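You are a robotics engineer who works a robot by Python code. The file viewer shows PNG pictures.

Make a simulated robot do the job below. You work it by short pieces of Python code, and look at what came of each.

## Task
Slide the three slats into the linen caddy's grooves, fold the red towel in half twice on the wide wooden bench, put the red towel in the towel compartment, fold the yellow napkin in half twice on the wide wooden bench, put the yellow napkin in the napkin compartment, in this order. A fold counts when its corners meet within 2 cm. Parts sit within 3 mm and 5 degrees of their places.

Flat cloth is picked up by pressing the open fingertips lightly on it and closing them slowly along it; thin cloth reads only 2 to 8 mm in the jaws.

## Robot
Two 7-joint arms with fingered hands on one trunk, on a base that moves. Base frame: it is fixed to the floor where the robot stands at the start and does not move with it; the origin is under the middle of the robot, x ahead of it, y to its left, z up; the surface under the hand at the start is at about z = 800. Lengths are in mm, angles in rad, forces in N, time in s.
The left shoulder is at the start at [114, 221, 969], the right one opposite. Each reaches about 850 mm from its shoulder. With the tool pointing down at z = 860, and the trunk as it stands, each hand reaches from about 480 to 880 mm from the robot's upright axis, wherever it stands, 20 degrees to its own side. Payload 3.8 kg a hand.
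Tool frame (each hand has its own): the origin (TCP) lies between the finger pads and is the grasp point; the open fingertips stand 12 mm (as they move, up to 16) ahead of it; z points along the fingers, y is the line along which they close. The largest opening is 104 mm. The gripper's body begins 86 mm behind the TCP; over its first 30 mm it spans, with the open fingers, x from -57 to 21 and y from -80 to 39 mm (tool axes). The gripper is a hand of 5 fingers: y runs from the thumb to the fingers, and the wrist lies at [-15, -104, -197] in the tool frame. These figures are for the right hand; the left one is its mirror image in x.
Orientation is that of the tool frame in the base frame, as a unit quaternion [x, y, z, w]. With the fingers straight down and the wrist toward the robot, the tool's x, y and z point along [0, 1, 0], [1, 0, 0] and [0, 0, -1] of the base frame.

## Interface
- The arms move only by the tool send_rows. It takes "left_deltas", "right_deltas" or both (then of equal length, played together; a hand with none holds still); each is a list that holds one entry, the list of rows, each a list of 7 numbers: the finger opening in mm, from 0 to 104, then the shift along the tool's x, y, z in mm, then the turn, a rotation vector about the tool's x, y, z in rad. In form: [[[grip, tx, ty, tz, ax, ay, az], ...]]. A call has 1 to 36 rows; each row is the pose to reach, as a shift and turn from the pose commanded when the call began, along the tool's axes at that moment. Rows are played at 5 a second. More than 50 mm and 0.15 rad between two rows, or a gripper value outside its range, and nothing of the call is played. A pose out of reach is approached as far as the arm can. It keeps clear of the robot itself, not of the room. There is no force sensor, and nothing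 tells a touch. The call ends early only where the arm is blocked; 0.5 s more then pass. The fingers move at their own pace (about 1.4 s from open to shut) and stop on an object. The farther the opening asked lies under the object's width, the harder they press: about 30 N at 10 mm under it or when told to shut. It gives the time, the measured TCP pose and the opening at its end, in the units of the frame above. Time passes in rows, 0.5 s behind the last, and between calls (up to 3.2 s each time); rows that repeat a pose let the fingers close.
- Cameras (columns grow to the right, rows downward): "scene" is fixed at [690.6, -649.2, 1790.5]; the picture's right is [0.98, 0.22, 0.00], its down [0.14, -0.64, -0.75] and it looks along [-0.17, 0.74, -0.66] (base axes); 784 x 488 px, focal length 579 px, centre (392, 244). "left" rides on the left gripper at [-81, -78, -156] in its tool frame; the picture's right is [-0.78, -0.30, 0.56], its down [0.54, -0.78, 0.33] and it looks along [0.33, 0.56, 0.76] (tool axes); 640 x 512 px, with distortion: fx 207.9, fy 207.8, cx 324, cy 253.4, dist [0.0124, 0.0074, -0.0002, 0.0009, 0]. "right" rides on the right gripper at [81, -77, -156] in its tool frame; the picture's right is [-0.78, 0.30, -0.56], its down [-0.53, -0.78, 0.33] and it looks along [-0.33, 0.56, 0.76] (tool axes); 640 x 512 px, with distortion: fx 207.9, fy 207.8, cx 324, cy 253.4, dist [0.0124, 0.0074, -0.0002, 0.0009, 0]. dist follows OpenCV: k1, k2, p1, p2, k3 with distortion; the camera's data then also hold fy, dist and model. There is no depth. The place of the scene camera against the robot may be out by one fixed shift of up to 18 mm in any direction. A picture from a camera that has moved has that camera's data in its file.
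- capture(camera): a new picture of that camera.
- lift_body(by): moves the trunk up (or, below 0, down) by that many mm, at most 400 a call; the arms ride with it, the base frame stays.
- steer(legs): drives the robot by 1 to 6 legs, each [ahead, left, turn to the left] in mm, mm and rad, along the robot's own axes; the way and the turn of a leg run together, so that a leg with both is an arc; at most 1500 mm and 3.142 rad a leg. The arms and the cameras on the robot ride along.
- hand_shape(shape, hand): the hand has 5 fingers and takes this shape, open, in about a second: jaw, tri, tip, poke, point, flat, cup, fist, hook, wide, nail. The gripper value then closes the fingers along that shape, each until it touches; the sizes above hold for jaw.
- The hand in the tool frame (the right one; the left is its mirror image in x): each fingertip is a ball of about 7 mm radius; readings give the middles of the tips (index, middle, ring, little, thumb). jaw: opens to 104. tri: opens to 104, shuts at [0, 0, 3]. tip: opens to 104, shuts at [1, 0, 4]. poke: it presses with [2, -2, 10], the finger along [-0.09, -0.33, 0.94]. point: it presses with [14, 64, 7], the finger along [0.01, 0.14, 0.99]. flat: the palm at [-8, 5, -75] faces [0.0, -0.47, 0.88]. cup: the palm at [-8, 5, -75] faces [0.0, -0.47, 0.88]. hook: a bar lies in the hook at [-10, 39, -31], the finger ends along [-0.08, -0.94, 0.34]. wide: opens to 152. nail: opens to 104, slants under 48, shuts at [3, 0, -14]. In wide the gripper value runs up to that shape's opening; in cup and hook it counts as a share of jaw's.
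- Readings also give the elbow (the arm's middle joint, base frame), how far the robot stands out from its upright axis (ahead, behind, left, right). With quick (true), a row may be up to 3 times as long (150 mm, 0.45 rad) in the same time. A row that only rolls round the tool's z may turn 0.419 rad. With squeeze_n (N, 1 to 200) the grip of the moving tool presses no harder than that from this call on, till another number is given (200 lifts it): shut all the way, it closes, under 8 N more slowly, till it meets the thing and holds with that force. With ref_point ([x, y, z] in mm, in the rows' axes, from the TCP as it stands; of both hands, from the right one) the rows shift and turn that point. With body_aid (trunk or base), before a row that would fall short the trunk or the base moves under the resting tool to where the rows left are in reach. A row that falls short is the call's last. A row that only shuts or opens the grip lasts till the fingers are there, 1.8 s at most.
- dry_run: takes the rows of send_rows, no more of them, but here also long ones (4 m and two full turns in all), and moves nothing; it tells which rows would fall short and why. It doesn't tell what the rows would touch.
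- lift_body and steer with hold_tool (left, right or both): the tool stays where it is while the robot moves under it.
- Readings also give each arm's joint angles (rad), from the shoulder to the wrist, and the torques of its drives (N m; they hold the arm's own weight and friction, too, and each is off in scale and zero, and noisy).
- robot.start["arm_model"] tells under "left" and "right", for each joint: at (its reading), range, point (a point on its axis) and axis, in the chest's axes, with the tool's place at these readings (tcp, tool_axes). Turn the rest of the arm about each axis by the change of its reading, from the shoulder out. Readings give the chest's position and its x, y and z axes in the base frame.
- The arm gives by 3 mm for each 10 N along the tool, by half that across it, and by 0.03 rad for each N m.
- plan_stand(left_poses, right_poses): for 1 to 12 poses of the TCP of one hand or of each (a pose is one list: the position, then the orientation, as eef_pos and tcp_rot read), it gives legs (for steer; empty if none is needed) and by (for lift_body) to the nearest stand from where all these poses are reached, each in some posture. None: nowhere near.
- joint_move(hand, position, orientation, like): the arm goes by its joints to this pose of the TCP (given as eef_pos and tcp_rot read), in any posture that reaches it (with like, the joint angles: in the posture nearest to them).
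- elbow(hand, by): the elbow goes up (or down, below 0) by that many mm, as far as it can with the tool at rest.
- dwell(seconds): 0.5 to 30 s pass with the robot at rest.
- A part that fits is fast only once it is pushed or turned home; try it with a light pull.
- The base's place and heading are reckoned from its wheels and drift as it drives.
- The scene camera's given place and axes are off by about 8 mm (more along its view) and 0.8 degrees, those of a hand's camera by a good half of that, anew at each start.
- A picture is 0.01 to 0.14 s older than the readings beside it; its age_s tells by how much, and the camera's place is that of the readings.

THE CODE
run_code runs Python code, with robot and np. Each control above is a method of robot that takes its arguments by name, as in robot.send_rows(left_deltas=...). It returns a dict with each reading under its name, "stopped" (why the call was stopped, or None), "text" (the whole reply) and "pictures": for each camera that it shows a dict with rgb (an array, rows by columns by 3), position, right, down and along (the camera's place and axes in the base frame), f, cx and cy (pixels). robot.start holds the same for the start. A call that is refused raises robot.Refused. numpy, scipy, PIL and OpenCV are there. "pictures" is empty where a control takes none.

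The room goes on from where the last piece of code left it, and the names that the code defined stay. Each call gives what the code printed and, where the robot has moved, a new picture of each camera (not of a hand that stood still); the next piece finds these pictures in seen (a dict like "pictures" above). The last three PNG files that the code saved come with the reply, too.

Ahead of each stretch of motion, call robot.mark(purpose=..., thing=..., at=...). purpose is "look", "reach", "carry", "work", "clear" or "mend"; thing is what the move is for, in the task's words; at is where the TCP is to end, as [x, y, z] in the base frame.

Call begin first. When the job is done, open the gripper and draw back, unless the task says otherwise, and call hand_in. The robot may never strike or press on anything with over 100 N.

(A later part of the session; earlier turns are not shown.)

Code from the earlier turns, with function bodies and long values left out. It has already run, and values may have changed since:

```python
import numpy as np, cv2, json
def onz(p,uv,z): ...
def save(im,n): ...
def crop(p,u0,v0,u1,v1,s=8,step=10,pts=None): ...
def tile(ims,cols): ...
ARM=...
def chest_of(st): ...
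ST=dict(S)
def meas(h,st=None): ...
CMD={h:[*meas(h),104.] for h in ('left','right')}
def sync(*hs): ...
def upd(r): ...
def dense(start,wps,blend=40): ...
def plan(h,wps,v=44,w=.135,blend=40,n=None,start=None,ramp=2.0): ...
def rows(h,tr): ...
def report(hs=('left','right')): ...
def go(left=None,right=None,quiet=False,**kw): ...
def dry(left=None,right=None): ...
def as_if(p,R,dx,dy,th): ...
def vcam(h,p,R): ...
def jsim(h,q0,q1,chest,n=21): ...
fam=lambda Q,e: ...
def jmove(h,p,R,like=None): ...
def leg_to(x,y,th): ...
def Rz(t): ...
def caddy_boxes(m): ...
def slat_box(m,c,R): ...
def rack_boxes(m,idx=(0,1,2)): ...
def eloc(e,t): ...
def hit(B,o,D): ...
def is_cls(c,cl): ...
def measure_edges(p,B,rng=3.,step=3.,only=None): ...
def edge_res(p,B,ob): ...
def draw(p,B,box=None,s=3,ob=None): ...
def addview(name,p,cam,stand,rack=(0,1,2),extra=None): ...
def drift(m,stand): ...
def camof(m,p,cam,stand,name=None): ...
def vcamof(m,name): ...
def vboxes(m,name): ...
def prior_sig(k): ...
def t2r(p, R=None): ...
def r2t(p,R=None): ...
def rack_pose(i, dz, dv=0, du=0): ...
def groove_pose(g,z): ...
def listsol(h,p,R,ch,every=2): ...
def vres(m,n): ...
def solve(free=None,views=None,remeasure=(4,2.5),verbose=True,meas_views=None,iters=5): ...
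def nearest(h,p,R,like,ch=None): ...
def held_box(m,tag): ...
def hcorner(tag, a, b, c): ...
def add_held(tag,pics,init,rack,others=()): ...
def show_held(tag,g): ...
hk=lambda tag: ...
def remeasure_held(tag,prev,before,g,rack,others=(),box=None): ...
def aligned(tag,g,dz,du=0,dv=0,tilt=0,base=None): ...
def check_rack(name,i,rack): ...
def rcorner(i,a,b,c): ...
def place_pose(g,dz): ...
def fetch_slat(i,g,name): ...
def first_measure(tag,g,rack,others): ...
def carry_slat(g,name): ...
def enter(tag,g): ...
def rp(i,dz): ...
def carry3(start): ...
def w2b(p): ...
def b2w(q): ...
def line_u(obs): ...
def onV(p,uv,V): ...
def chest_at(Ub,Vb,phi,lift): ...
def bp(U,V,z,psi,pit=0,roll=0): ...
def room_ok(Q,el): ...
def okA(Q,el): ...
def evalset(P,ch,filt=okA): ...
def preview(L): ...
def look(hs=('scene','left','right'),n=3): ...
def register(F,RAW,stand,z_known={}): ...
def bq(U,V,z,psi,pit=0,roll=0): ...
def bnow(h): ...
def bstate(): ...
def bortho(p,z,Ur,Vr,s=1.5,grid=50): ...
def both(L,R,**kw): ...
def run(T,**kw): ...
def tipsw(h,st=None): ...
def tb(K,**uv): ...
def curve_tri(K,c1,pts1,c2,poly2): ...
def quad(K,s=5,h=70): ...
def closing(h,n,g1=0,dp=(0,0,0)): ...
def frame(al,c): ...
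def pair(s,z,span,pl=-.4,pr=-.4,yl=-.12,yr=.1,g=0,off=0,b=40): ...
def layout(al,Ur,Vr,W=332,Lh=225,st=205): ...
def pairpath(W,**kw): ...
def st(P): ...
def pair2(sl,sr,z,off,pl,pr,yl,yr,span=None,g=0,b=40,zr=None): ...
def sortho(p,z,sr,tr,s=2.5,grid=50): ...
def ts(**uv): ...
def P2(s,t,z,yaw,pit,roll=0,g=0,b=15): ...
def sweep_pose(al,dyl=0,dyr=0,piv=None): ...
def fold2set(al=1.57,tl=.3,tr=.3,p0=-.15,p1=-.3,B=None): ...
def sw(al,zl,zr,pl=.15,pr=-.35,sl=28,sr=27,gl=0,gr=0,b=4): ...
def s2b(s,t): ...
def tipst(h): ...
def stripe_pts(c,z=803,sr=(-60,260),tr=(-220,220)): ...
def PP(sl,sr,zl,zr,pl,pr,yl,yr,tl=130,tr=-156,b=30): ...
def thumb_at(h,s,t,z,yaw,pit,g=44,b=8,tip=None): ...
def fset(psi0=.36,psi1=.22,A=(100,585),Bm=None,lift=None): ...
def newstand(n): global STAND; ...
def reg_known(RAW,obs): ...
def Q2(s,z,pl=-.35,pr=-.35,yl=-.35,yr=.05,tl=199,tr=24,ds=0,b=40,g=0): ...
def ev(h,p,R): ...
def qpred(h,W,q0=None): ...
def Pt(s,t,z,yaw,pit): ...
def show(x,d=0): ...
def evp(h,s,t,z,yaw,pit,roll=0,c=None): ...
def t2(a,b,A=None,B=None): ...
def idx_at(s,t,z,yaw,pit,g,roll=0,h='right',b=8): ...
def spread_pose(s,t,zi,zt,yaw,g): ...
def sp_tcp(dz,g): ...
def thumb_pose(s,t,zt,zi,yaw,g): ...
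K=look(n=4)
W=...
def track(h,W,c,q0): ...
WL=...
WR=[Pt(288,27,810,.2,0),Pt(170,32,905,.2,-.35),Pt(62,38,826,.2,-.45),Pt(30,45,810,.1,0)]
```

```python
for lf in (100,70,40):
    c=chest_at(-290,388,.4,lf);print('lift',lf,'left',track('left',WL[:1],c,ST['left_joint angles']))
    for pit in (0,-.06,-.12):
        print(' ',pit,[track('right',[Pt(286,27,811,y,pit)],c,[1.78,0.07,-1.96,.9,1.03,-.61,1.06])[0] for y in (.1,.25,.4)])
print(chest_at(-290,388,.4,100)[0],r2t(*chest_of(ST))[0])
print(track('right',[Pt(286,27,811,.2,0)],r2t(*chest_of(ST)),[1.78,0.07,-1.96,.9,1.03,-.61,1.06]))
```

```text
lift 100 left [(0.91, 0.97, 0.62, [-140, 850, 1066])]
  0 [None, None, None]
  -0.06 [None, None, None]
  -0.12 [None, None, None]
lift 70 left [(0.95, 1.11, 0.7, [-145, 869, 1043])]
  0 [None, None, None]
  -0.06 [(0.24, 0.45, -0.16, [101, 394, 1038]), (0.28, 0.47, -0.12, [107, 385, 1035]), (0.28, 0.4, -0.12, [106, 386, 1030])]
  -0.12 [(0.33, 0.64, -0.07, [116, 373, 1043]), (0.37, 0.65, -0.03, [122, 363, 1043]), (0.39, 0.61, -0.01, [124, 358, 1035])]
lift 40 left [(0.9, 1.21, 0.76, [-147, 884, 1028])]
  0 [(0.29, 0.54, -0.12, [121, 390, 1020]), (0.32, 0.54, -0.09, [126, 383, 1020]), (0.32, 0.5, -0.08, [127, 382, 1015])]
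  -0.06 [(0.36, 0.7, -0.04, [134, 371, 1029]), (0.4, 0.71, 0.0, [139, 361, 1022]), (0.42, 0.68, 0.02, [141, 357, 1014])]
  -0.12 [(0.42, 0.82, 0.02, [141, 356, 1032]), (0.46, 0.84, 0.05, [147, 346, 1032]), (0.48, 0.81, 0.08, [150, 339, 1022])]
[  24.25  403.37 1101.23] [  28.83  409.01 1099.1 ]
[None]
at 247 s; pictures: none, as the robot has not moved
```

```python
robot.mark(purpose='reach',thing='red towel',at=[float(x) for x in P2(288,27,810,.2,0)[0]])
r=upd(robot.hand_shape(shape='jaw',hand='right'));CMD['right'][2]=104
R_=plan('right',[P2(150,28,900,.45,-.14,g=60,b=60),P2(262,25,903,.28,-.22,g=42)],v=36,w=.12)
pl,Rl=CMD['left'][:2];cl=pl+Rl@[-81,-77,-156]
print([ (int(np.linalg.norm(cl-p-R@[81,-77,-156])),int(np.linalg.norm(cl-p-R@[0,20,-110]))) for p,R,_ in R_[::2]],len(R_))
if run(dict(right=R_)):
    r=upd(robot.lift_body(by=-55,hold_tool='left'));print(r['stopped'])
    report();print(w2b(r2t(np.array(ST['left_elbow']))),st(w2b(r2t(meas('right')[0]))),st(w2b(r2t(meas('left')[0]))))
```

```text
[(259, 153), (217, 140), (170, 145), (130, 167), (117, 183)] 9
right pos [623.3 783.3 902. ] err [ 0.7  0.2 -1. ] rot err [0.003, -0.004, -0.006] grip 38.7 q [1.773, 0.187, -1.648, 1.03, 1.037, -0.796, 0.784] elbow [431.5, 354.3, 1091.1]
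chest [23.8, 409.5, 1102.0] bow 0.203 base [-1.3, 396.4, 0.5] t 250.6
None
left pos [545.2 942.6 830.7] err [1.6 0.4 0.7] rot err [0.002, 0.002, -0.002] grip 0.3 q [1.892, 0.745, -1.663, 1.206, 1.569, -0.747, 0.065] elbow [91.0, 902.1, 1033.2]
right pos [622.5 783.4 850. ] err [ -0.1   0.3 -53. ] rot err [0.005, -0.003, -0.006] grip 39.2 q [1.442, 0.129, -0.916, 1.199, 0.511, -1.138, 0.524] elbow [432.9, 366.4, 928.5]
chest [44.2, 421.5, 1040.8] bow 0.291 base [-1.4, 396.4, 0.5] t 252.1
[-145.56  885.18 1033.2 ] [262.1  25.2 850. ] [277.6 201.5 830.7]
at 252 s; pictures: scene, right
```

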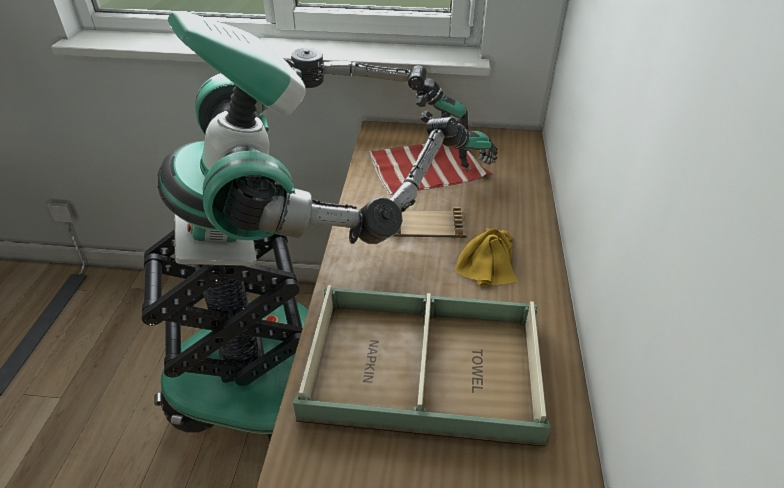

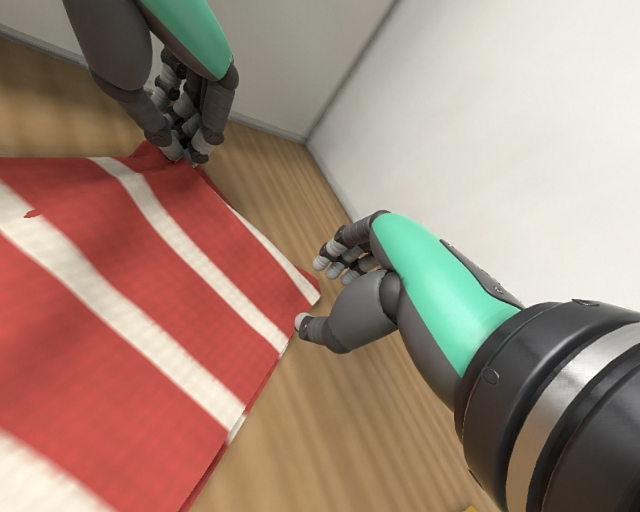

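```python
sync('right')
K=look(n=4)
save(tile([crop(K['right'],260,240,340,370,7,10),crop(K['left'],400,90,540,200,7,10)],2),'l.png')
save(tile([sortho(K[c],804,(120,360),(-40,260),3,grid=20) for c in ('left','right')],2),'o.png')
for x in qpred('right',plan('right',[P2(280,27,835,.22,-.08,g=42),P2(286,27,810.5,.2,-.04,g=42)],n=5)):print(x)
```

```text
(array([ 1.45,  0.1 , -0.9 ,  1.16,  0.51, -1.15,  0.51]), array([138., 325., 928.]))
(array([ 1.48,  0.05, -0.88,  1.05,  0.52, -1.16,  0.48]), array([135., 341., 938.]))
(array([ 1.53, -0.04, -0.85,  0.86,  0.53, -1.17,  0.43]), array([128., 364., 953.]))
(array([ 1.55, -0.09, -0.84,  0.73,  0.52, -1.14,  0.4 ]), array([121., 379., 959.]))
(array([ 1.55, -0.11, -0.83,  0.69,  0.51, -1.12,  0.39]), array([118., 383., 961.]))
at 252 s; pictures: l.png, o.png
```

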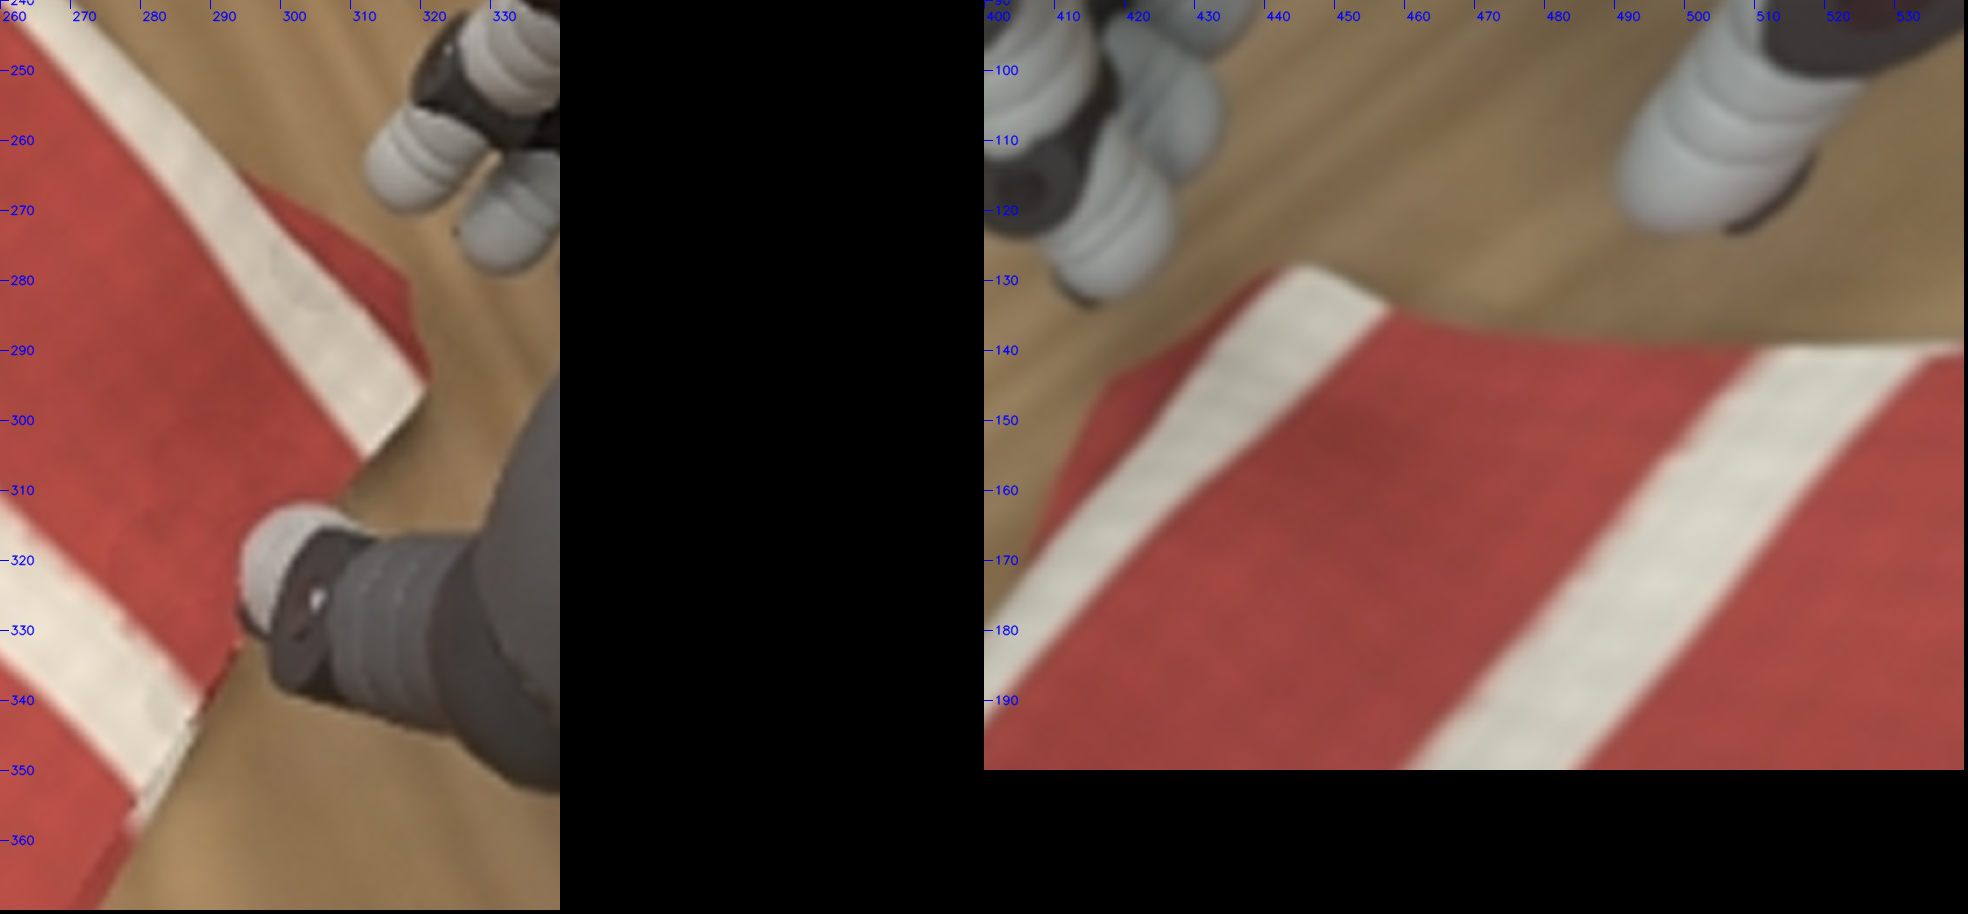

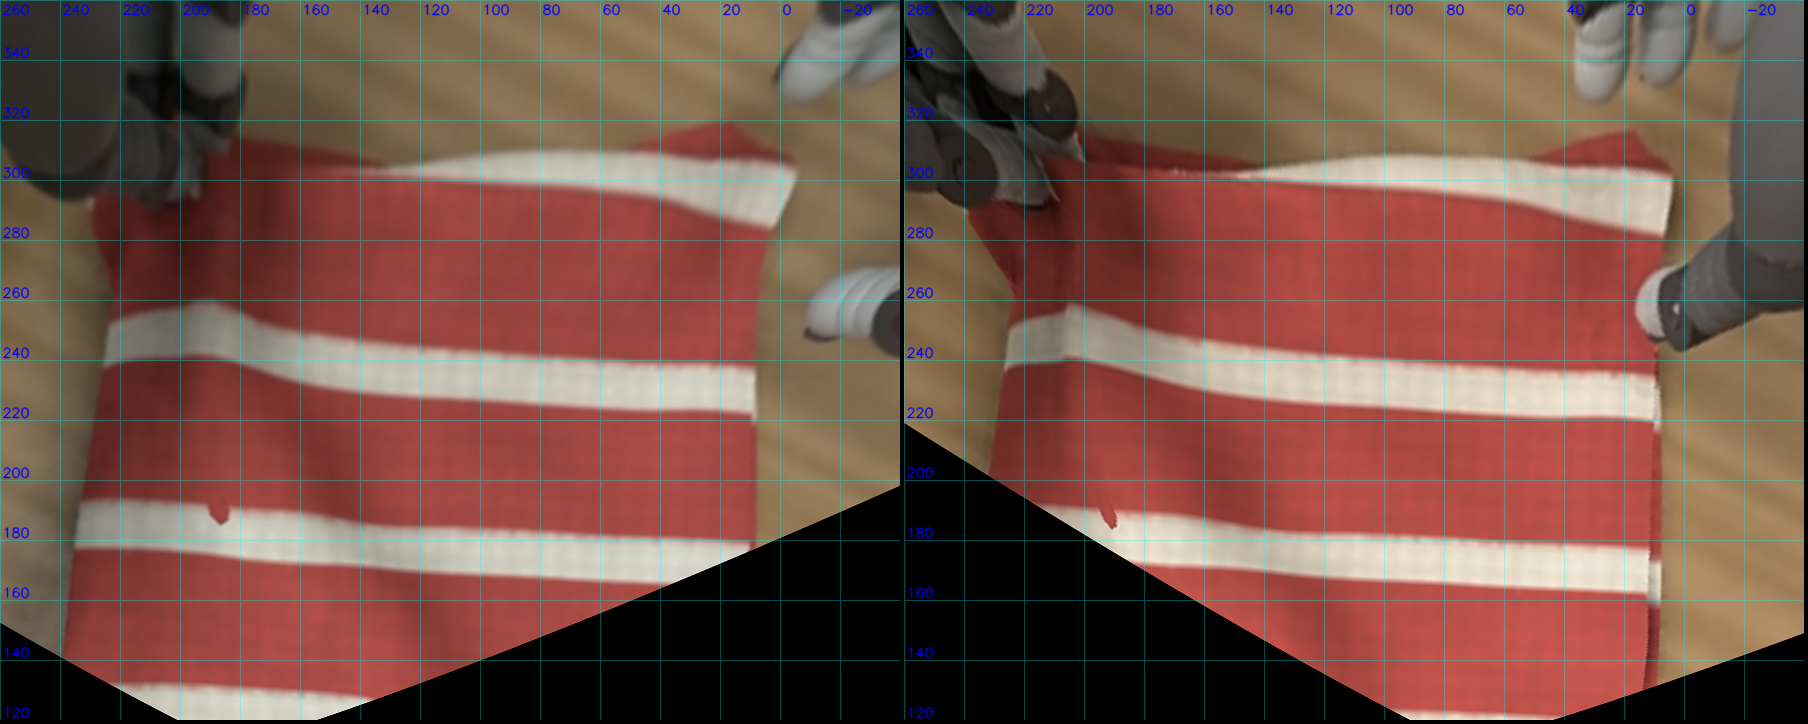

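```python
GR=P2(287,29,809.5,.17,-.03,g=34)
R_=plan('right',[P2(284,29,832,.19,-.06,g=34,b=10),GR],v=13,w=.06)
pl,Rl=CMD['left'][:2];cl=pl+Rl@[-81,-77,-156]
print([int(np.linalg.norm(cl-p-R@[81,-77,-156])) for p,R,_ in R_],len(R_))
if run(dict(right=R_+R_[-1:])):
    print(st(w2b(tipsw('right'))).tolist())
K=look(('left','right'),n=3)
save(tile([crop(K['right'],260,220,380,370,6,10),crop(K['left'],380,70,540,200,6,10)],2),'l.png')
```

```text
[97, 91, 86, 83, 83, 84, 85] 7
right pos [641.9 798.  814.2] err [-0.  -1.4  4.7] rot err [-0.003, 0.002, 0.01] grip 35.0 q [1.63, -0.093, -1.004, 0.653, 0.67, -1.107, 0.464] elbow [408.0, 430.3, 976.2]
chest [44.2, 421.3, 1039.1] bow 0.291 base [-1.3, 396.4, 0.5] t 254.4
[[309.1, 37.7, 811.6], [311.8, 20.6, 810.8], [316.0, 6.1, 815.0], [319.1, -9.7, 826.9], [262.4, 22.8, 810.9]]
at 254 s; pictures: scene, right, l.png
```

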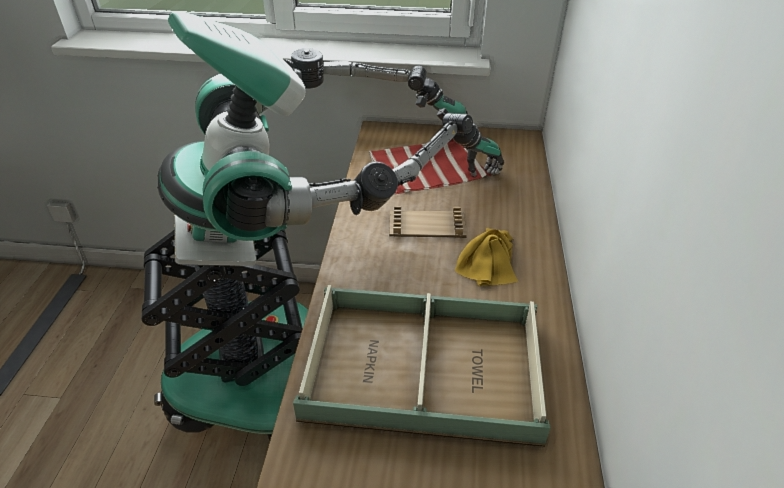

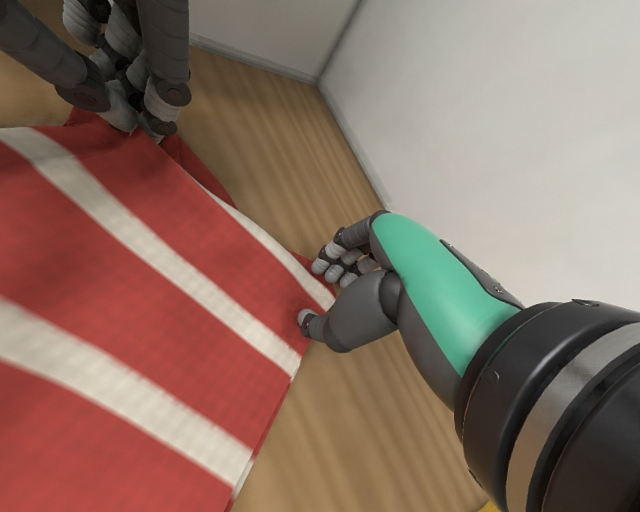

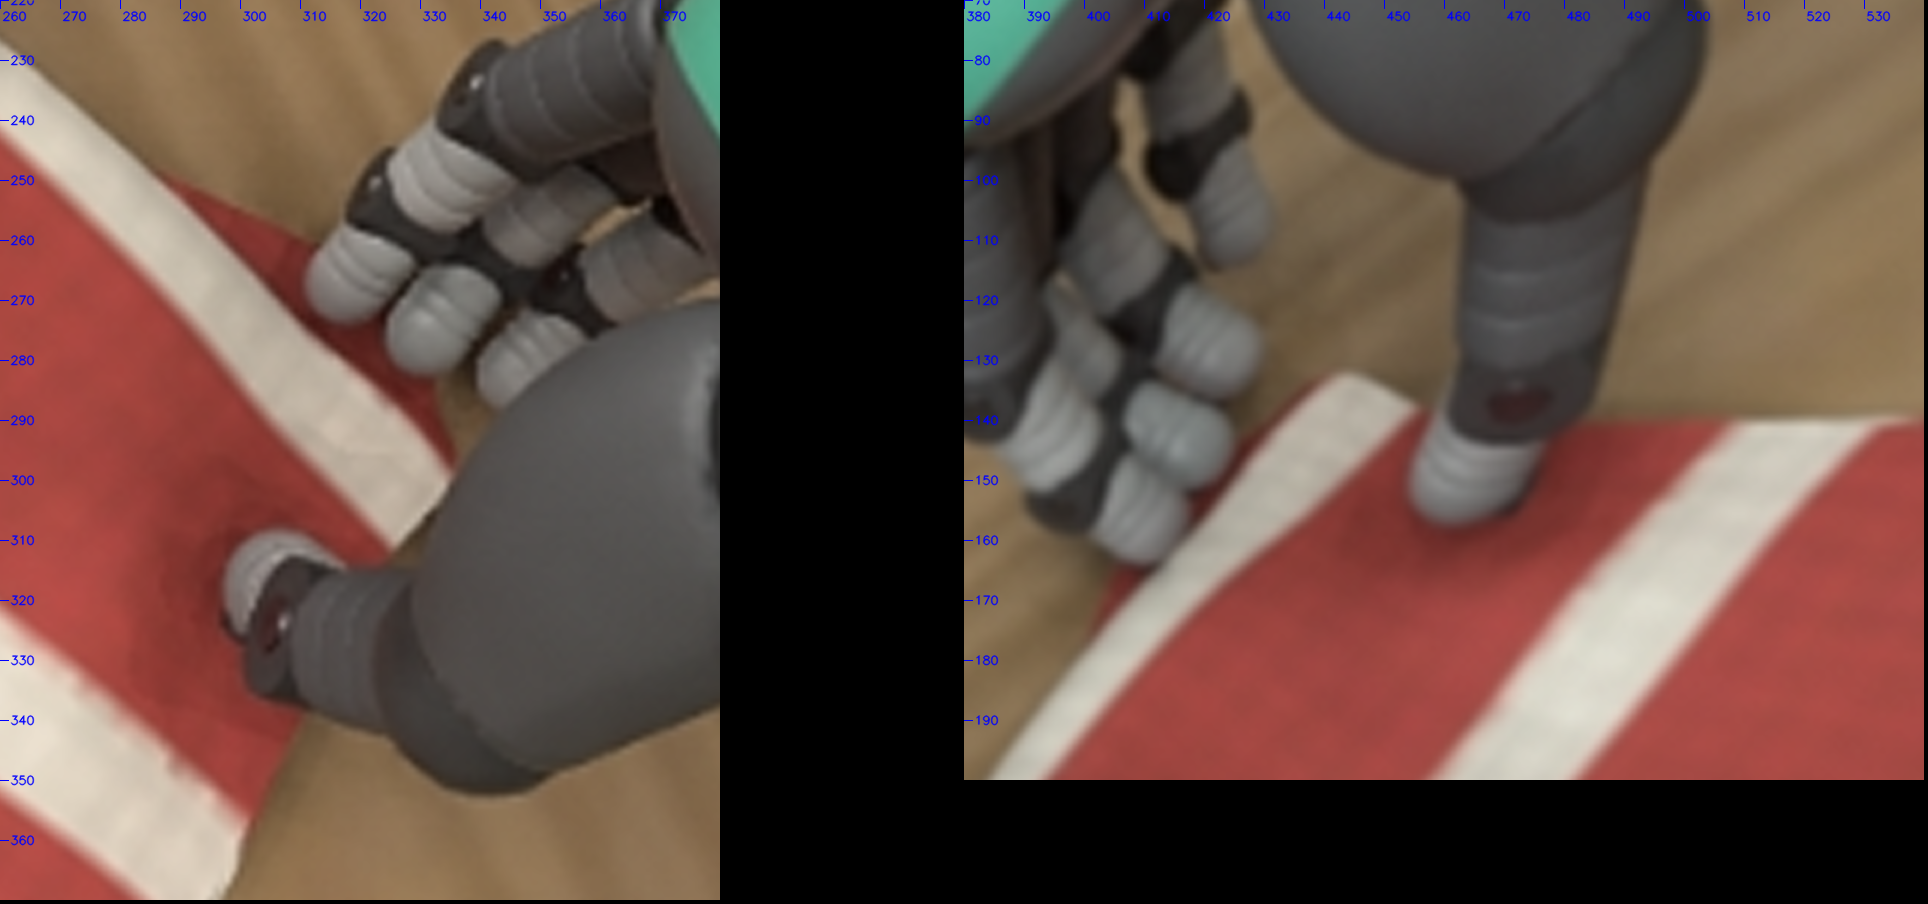

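```python
def dvec(ds,dt,dz=0): return P2(ds,dt,800+dz,0,0)[0]-P2(0,0,800,0,0)[0]
go(right=closing('right',8,0,dvec(-10,-1,0)))
print(ST['right_fingertips'],st(w2b(tipsw('right'))).tolist())
K=look(n=3)
quad(K)
save(crop(K['scene'],360,120,510,205,9,10),'s.png')
```

```text
right pos [635.8 795.1 811.6] err [1.9 1.7 2.1] rot err [0.005, -0.006, 0.01] grip 9.5 q [1.655, -0.007, -1.176, 0.777, 0.791, -1.094, 0.567] elbow [424.5, 411.8, 979.4]
chest [44.5, 421.7, 1039.5] bow 0.291 base [-1.3, 396.4, 0.5] t 256.5
[[1.4, 13.9, 3.9], [-10.8, 9.7, 3.6], [-26.8, 7.3, 0.8], [-43.7, 9.2, -12.3], [3.0, -0.5, -1.5]] [[293.1, 32.3, 808.2], [291.1, 19.6, 808.4], [291.5, 3.4, 811.1], [295.9, -13.0, 824.3], [278.4, 31.3, 813.1]]
at 257 s; pictures: scene, right, t.png, s.png
```

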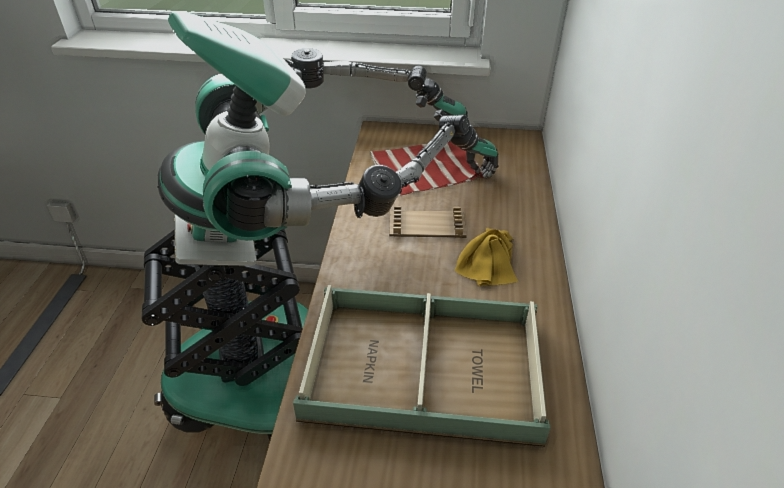

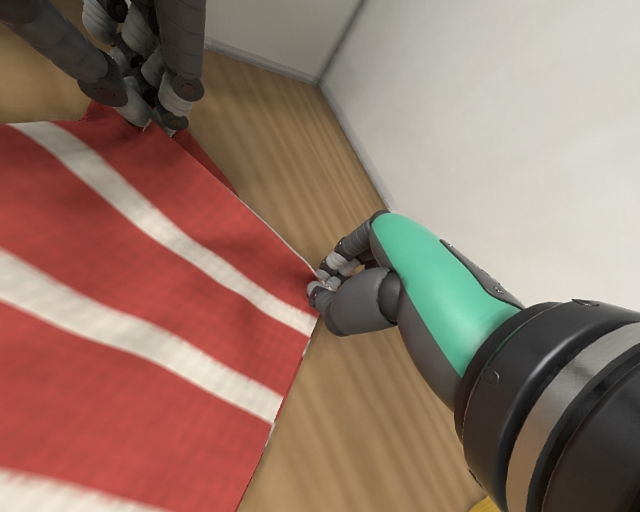

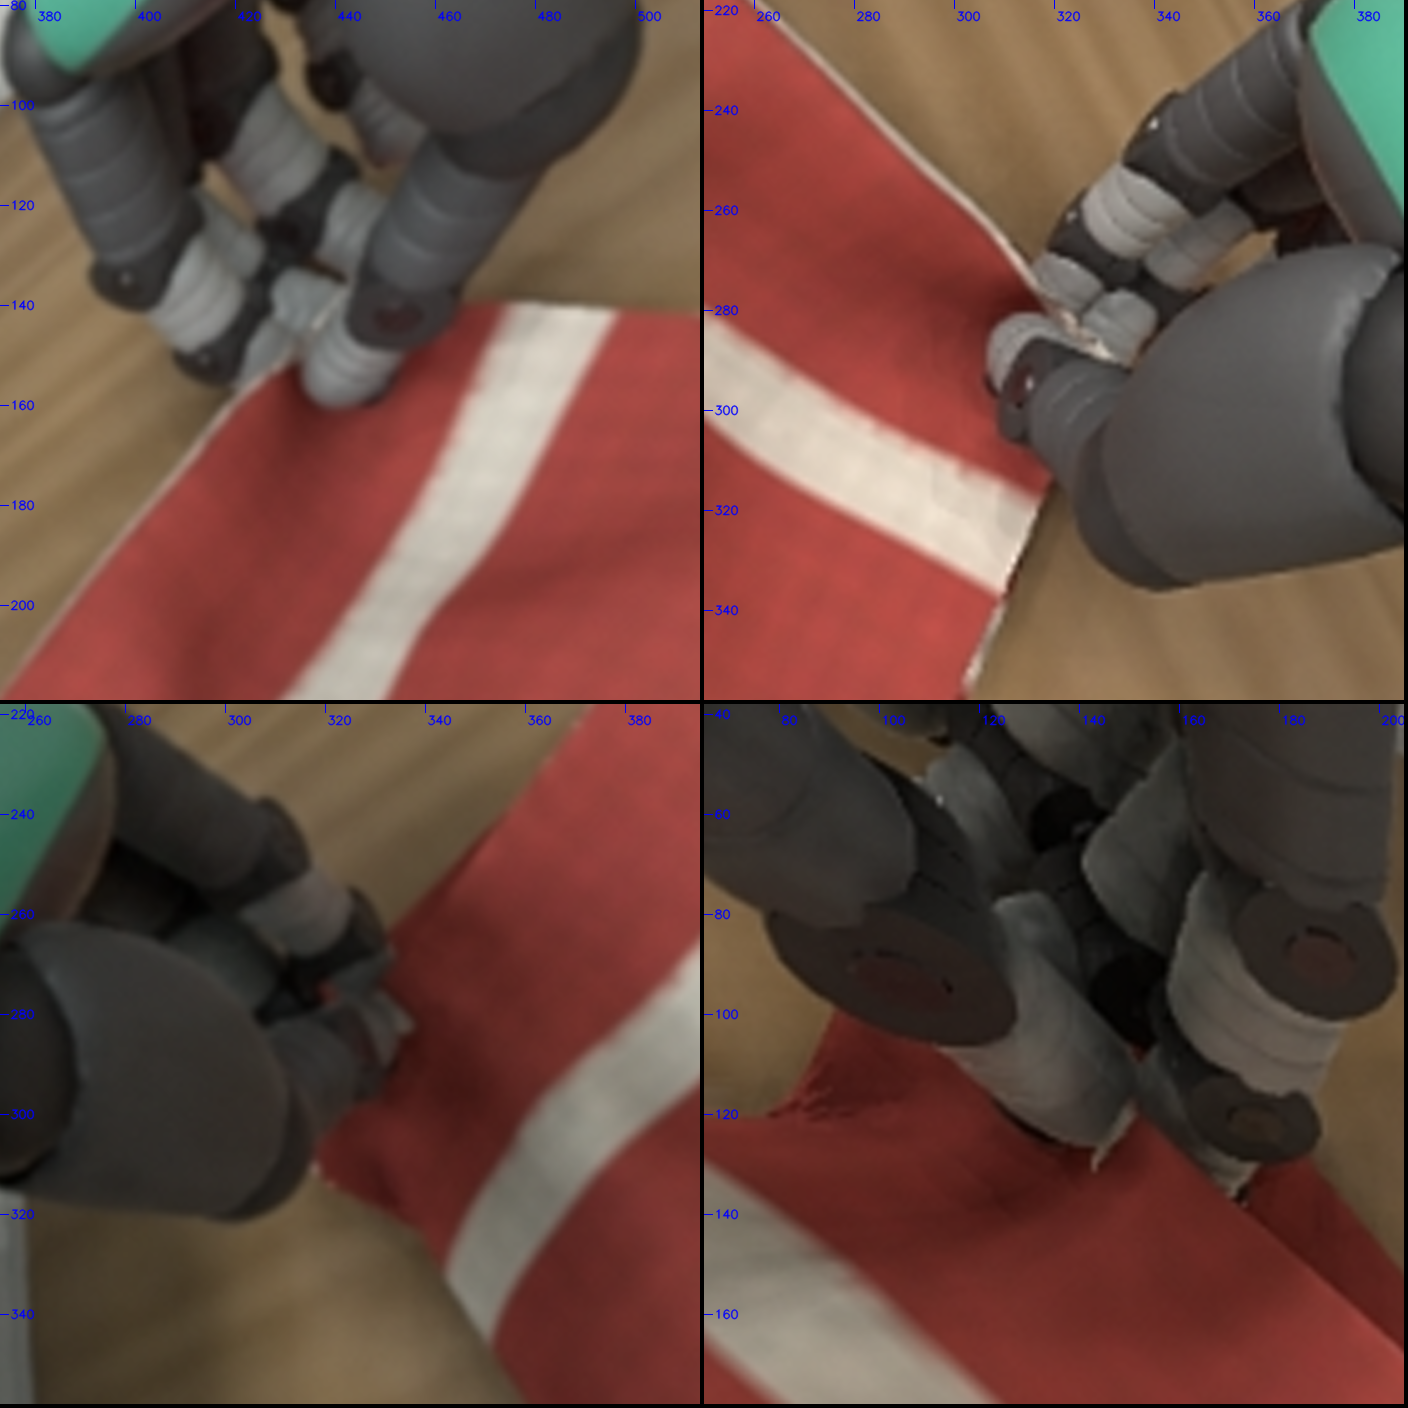

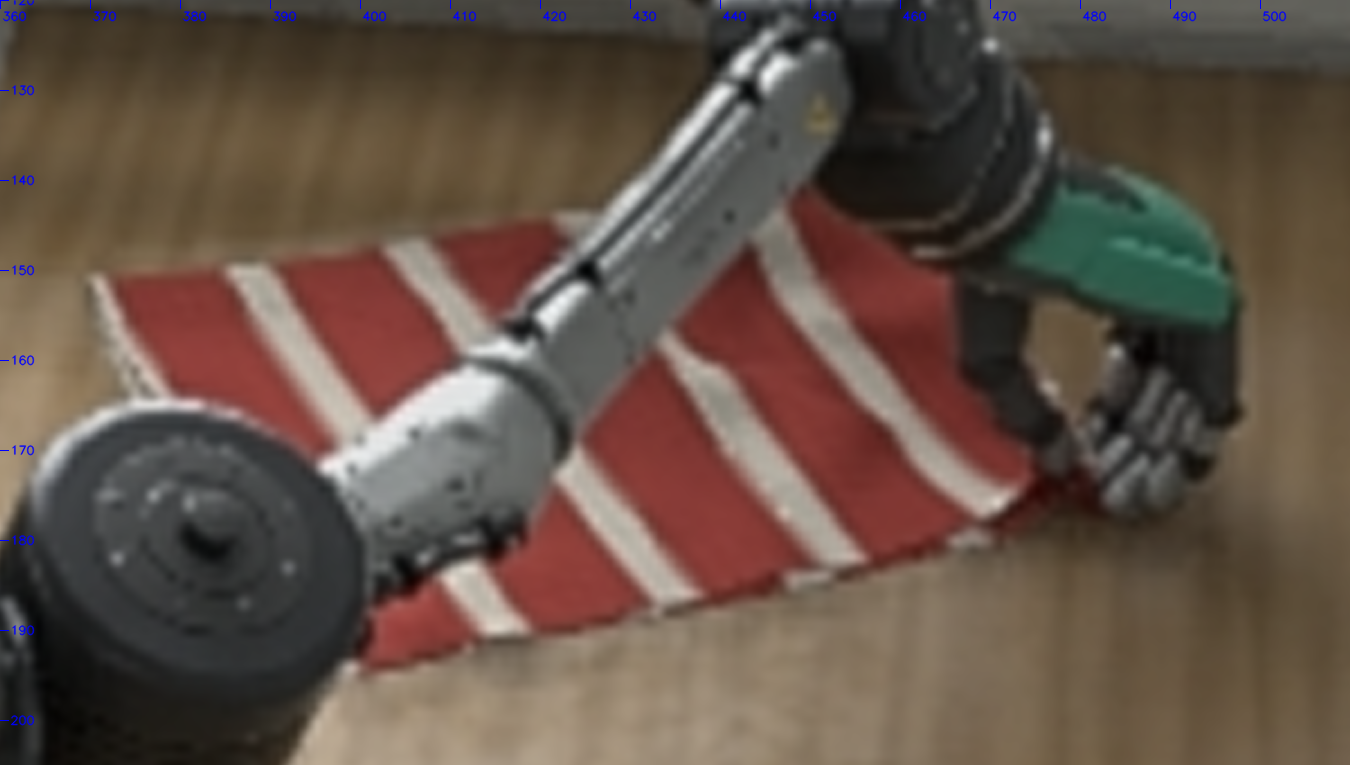

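```python
save(tile([sortho(K[c],804,(-40,340),(-40,280),1.9) for c in ('scene','left','right')],3),'o.png')
print(st(w2b(onz(K['scene'],(370,150.8),815))),st(w2b(onz(K['scene'],(416,190.5),803))),st(w2b(onz(K['scene'],(435,187.5),803))),st(w2b(onz(K['scene'],(449,184.8),803))),st(w2b(onz(K['scene'],(468,180.5),803))))
```

```text
[  5.2 232.8 815. ] [ 72.1   8.  803. ] [128.9   4.  803. ] [172.3   3.3 803. ] [233.3   5.3 803. ]
at 257 s; pictures: o.png
```

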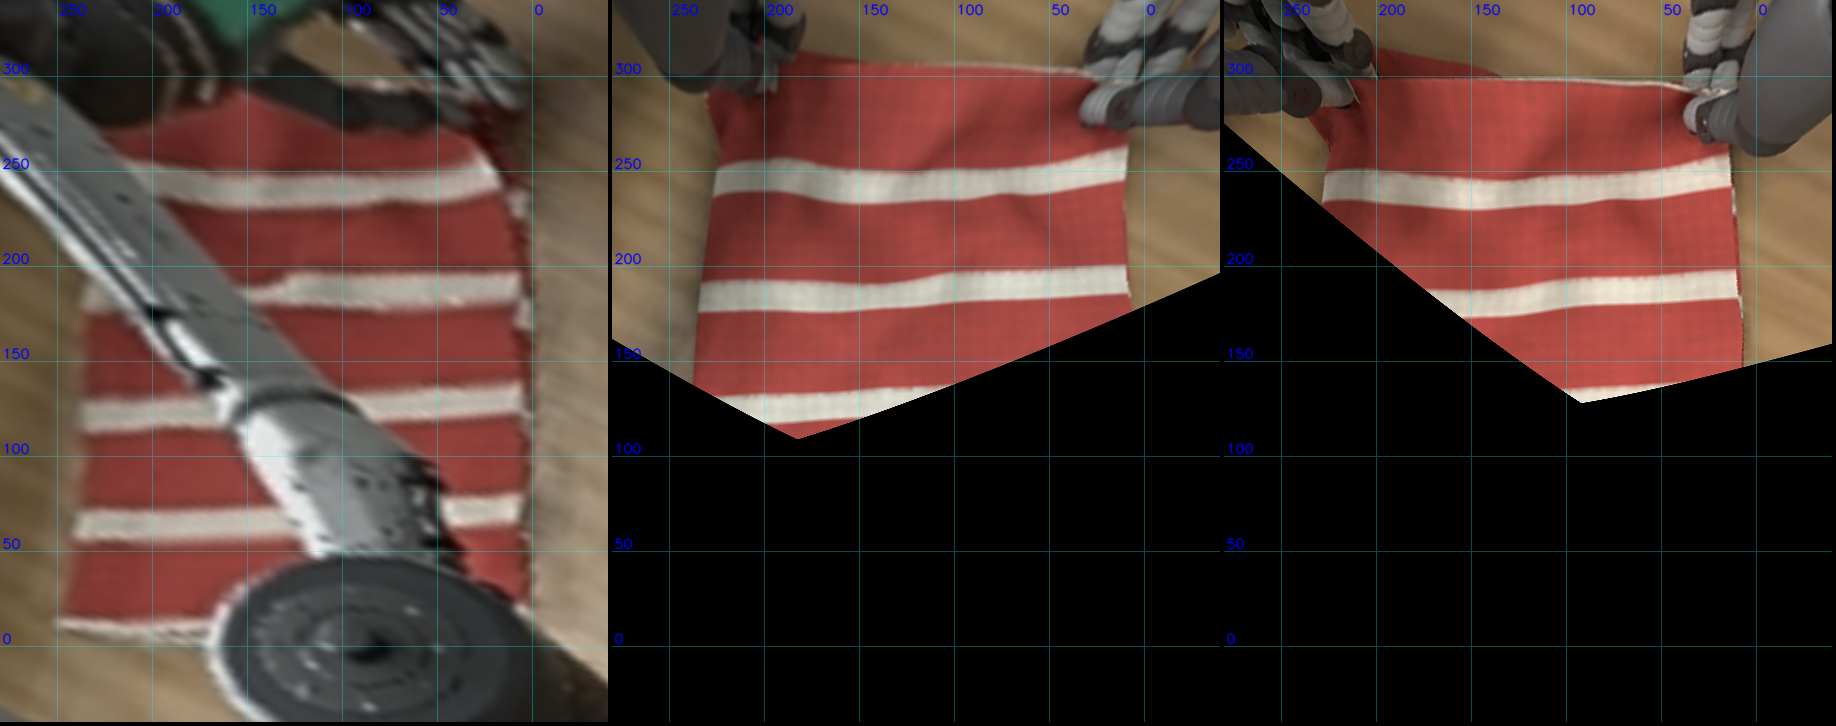

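```python
robot.mark(purpose='work',thing='red towel',at=[float(x) for x in P2(62,38,826,.2,-.45)[0]])
for h in ('left','right'):print(h,st(w2b(r2t(CMD[h][0]))))
T=pairpath([(P2(268,203,850,-.45,-.16),P2(270,28,845,.2,-.15))],v=12,w=.06)
run(T);print(ST['right_fingertips'])
K=look(n=5)
quad(K)
save(crop(K['scene'],360,120,510,205,9,10),'s.png')
```

```text
left [276. 202. 830.]
right [277.   28.  809.5]
left pos [538.4 938.2 848.6] err [ 2.2 -0.7 -1.4] rot err [-0.001, 0.001, -0.002] grip 0.3 q [1.915, 0.805, -1.653, 1.3, 1.532, -0.737, 0.117] elbow [75.9, 907.3, 1036.8]
right pos [630.2 789.9 842.6] err [ 2.3  0.1 -2.4] rot err [-0.003, 0.001, 0.005] grip 5.6 q [1.634, 0.119, -1.173, 1.038, 0.716, -1.11, 0.661] elbow [441.8, 375.9, 974.0]
chest [45.2, 421.7, 1039.1] bow 0.292 base [-1.3, 396.4, 0.5] t 258.3
[[5.5, 14.9, 4.9], [-10.0, 6.1, 1.5], [-26.8, 3.2, -0.5], [-42.7, 7.1, -11.2], [6.6, 1.5, -2.6]]
at 258 s; pictures: scene, right, left, t.png, s.png
```

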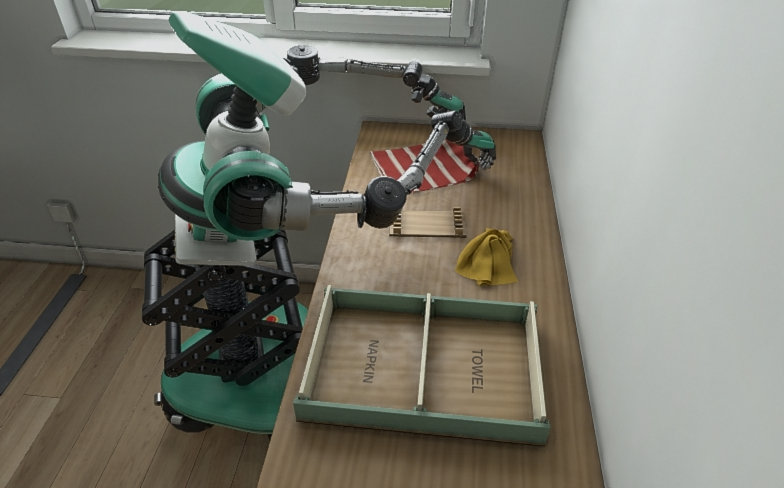

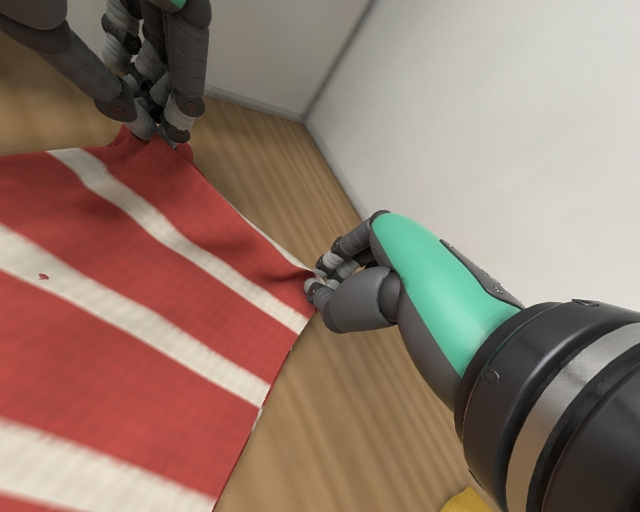

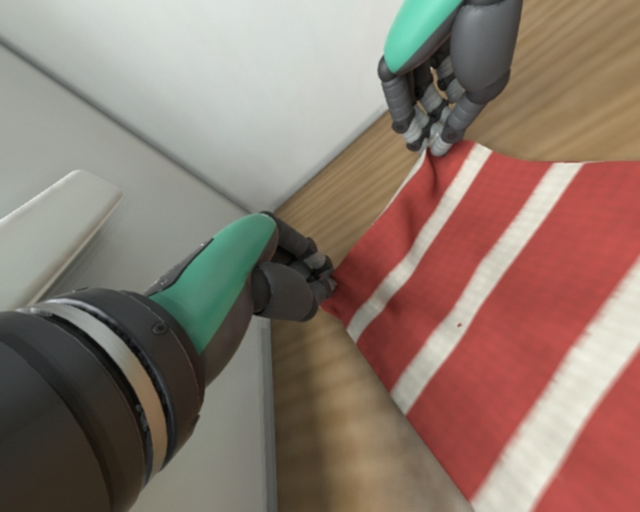

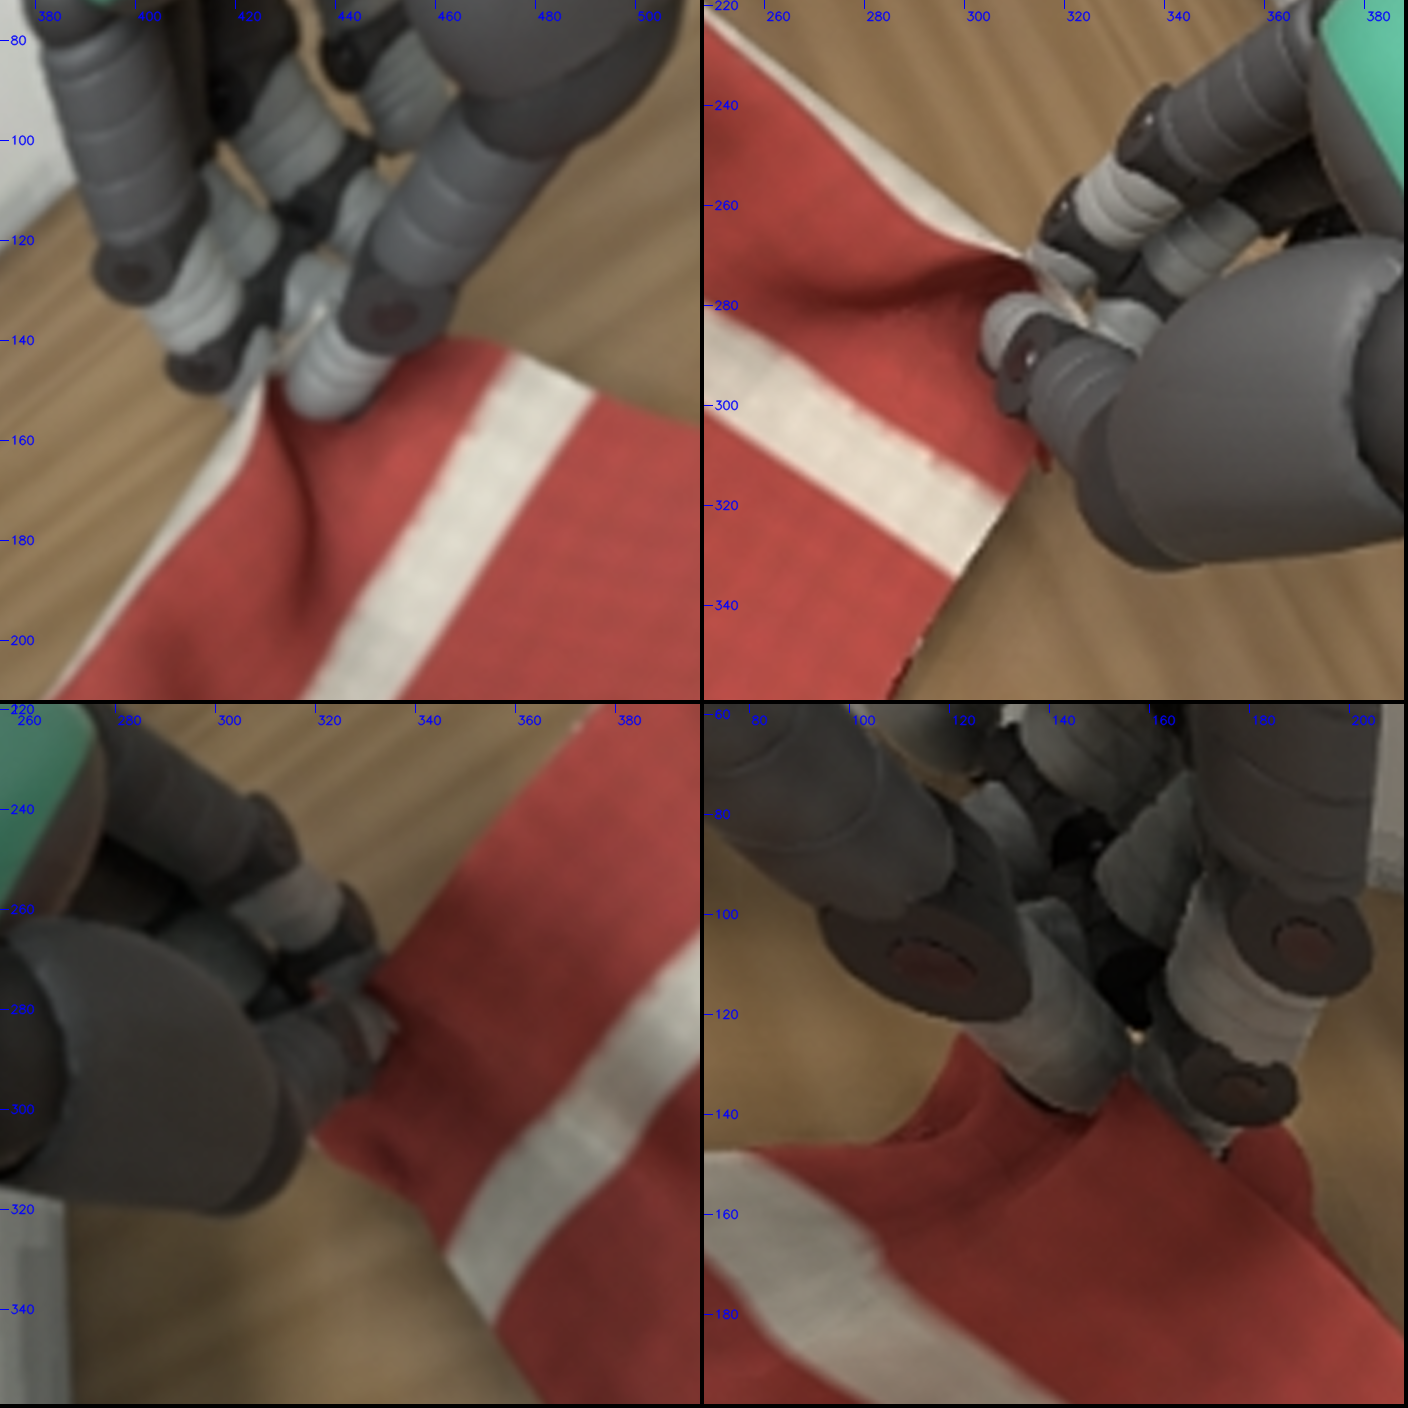

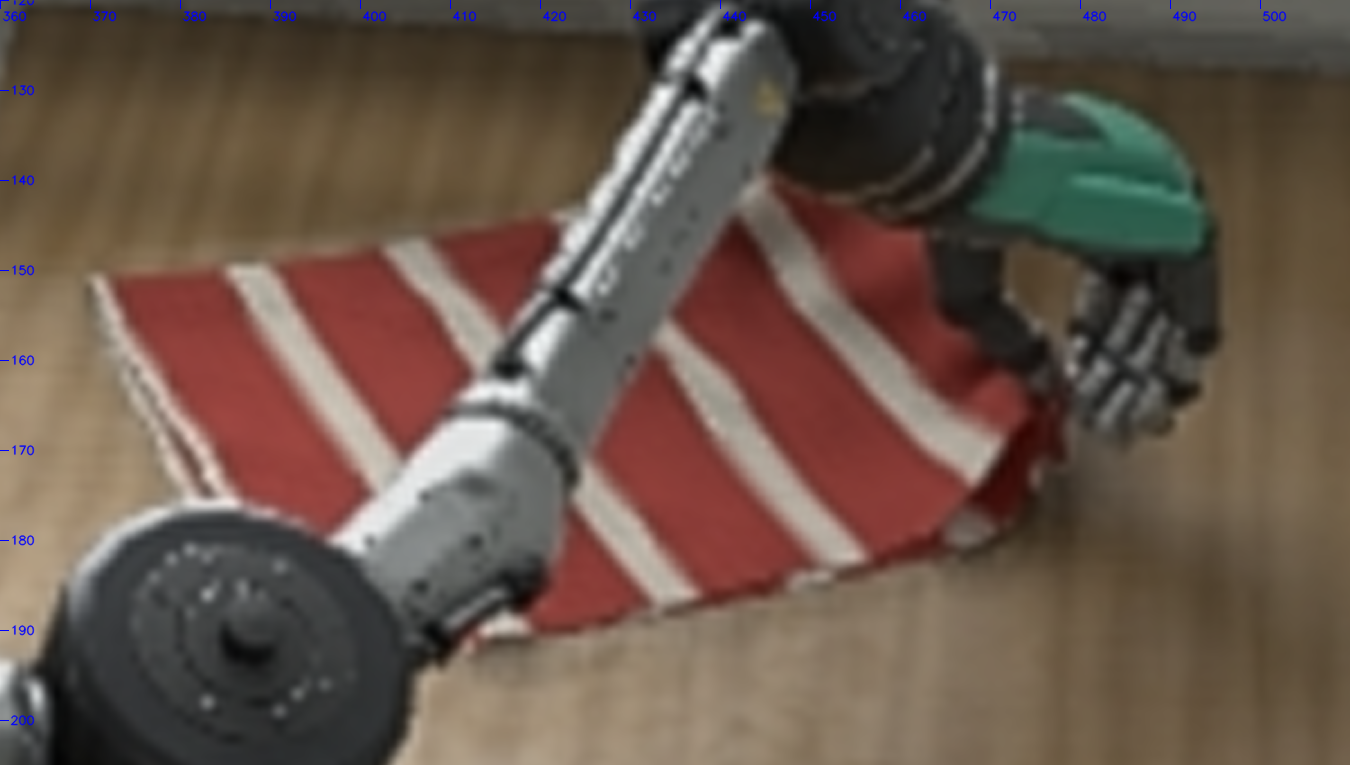

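```python
K=look(n=16)
im=crop(K['scene'],450,150,495,190,28,5).astype(float);save((255*(im/255)**.6).astype(np.uint8),'s.png')
for uv in ((467,179),(475.3,173),(477.5,171),(469,172)): 
    print(uv,[st(w2b(onz(K['scene'],uv,z))).tolist() for z in (803,815,830)])
```

```text
(467, 179) [[233.7, 13.2, 803.0], [225.5, -2.2, 815.0], [215.2, -21.5, 830.0]]
(475.3, 173) [[270.0, 33.6, 803.0], [261.3, 17.9, 815.0], [250.5, -1.7, 830.0]]
(477.5, 171) [[280.7, 41.1, 803.0], [271.9, 25.3, 815.0], [260.9, 5.6, 830.0]]
(469, 172) [[254.5, 44.4, 803.0], [246.0, 28.6, 815.0], [235.4, 8.9, 830.0]]
at 258 s; pictures: s.png
```

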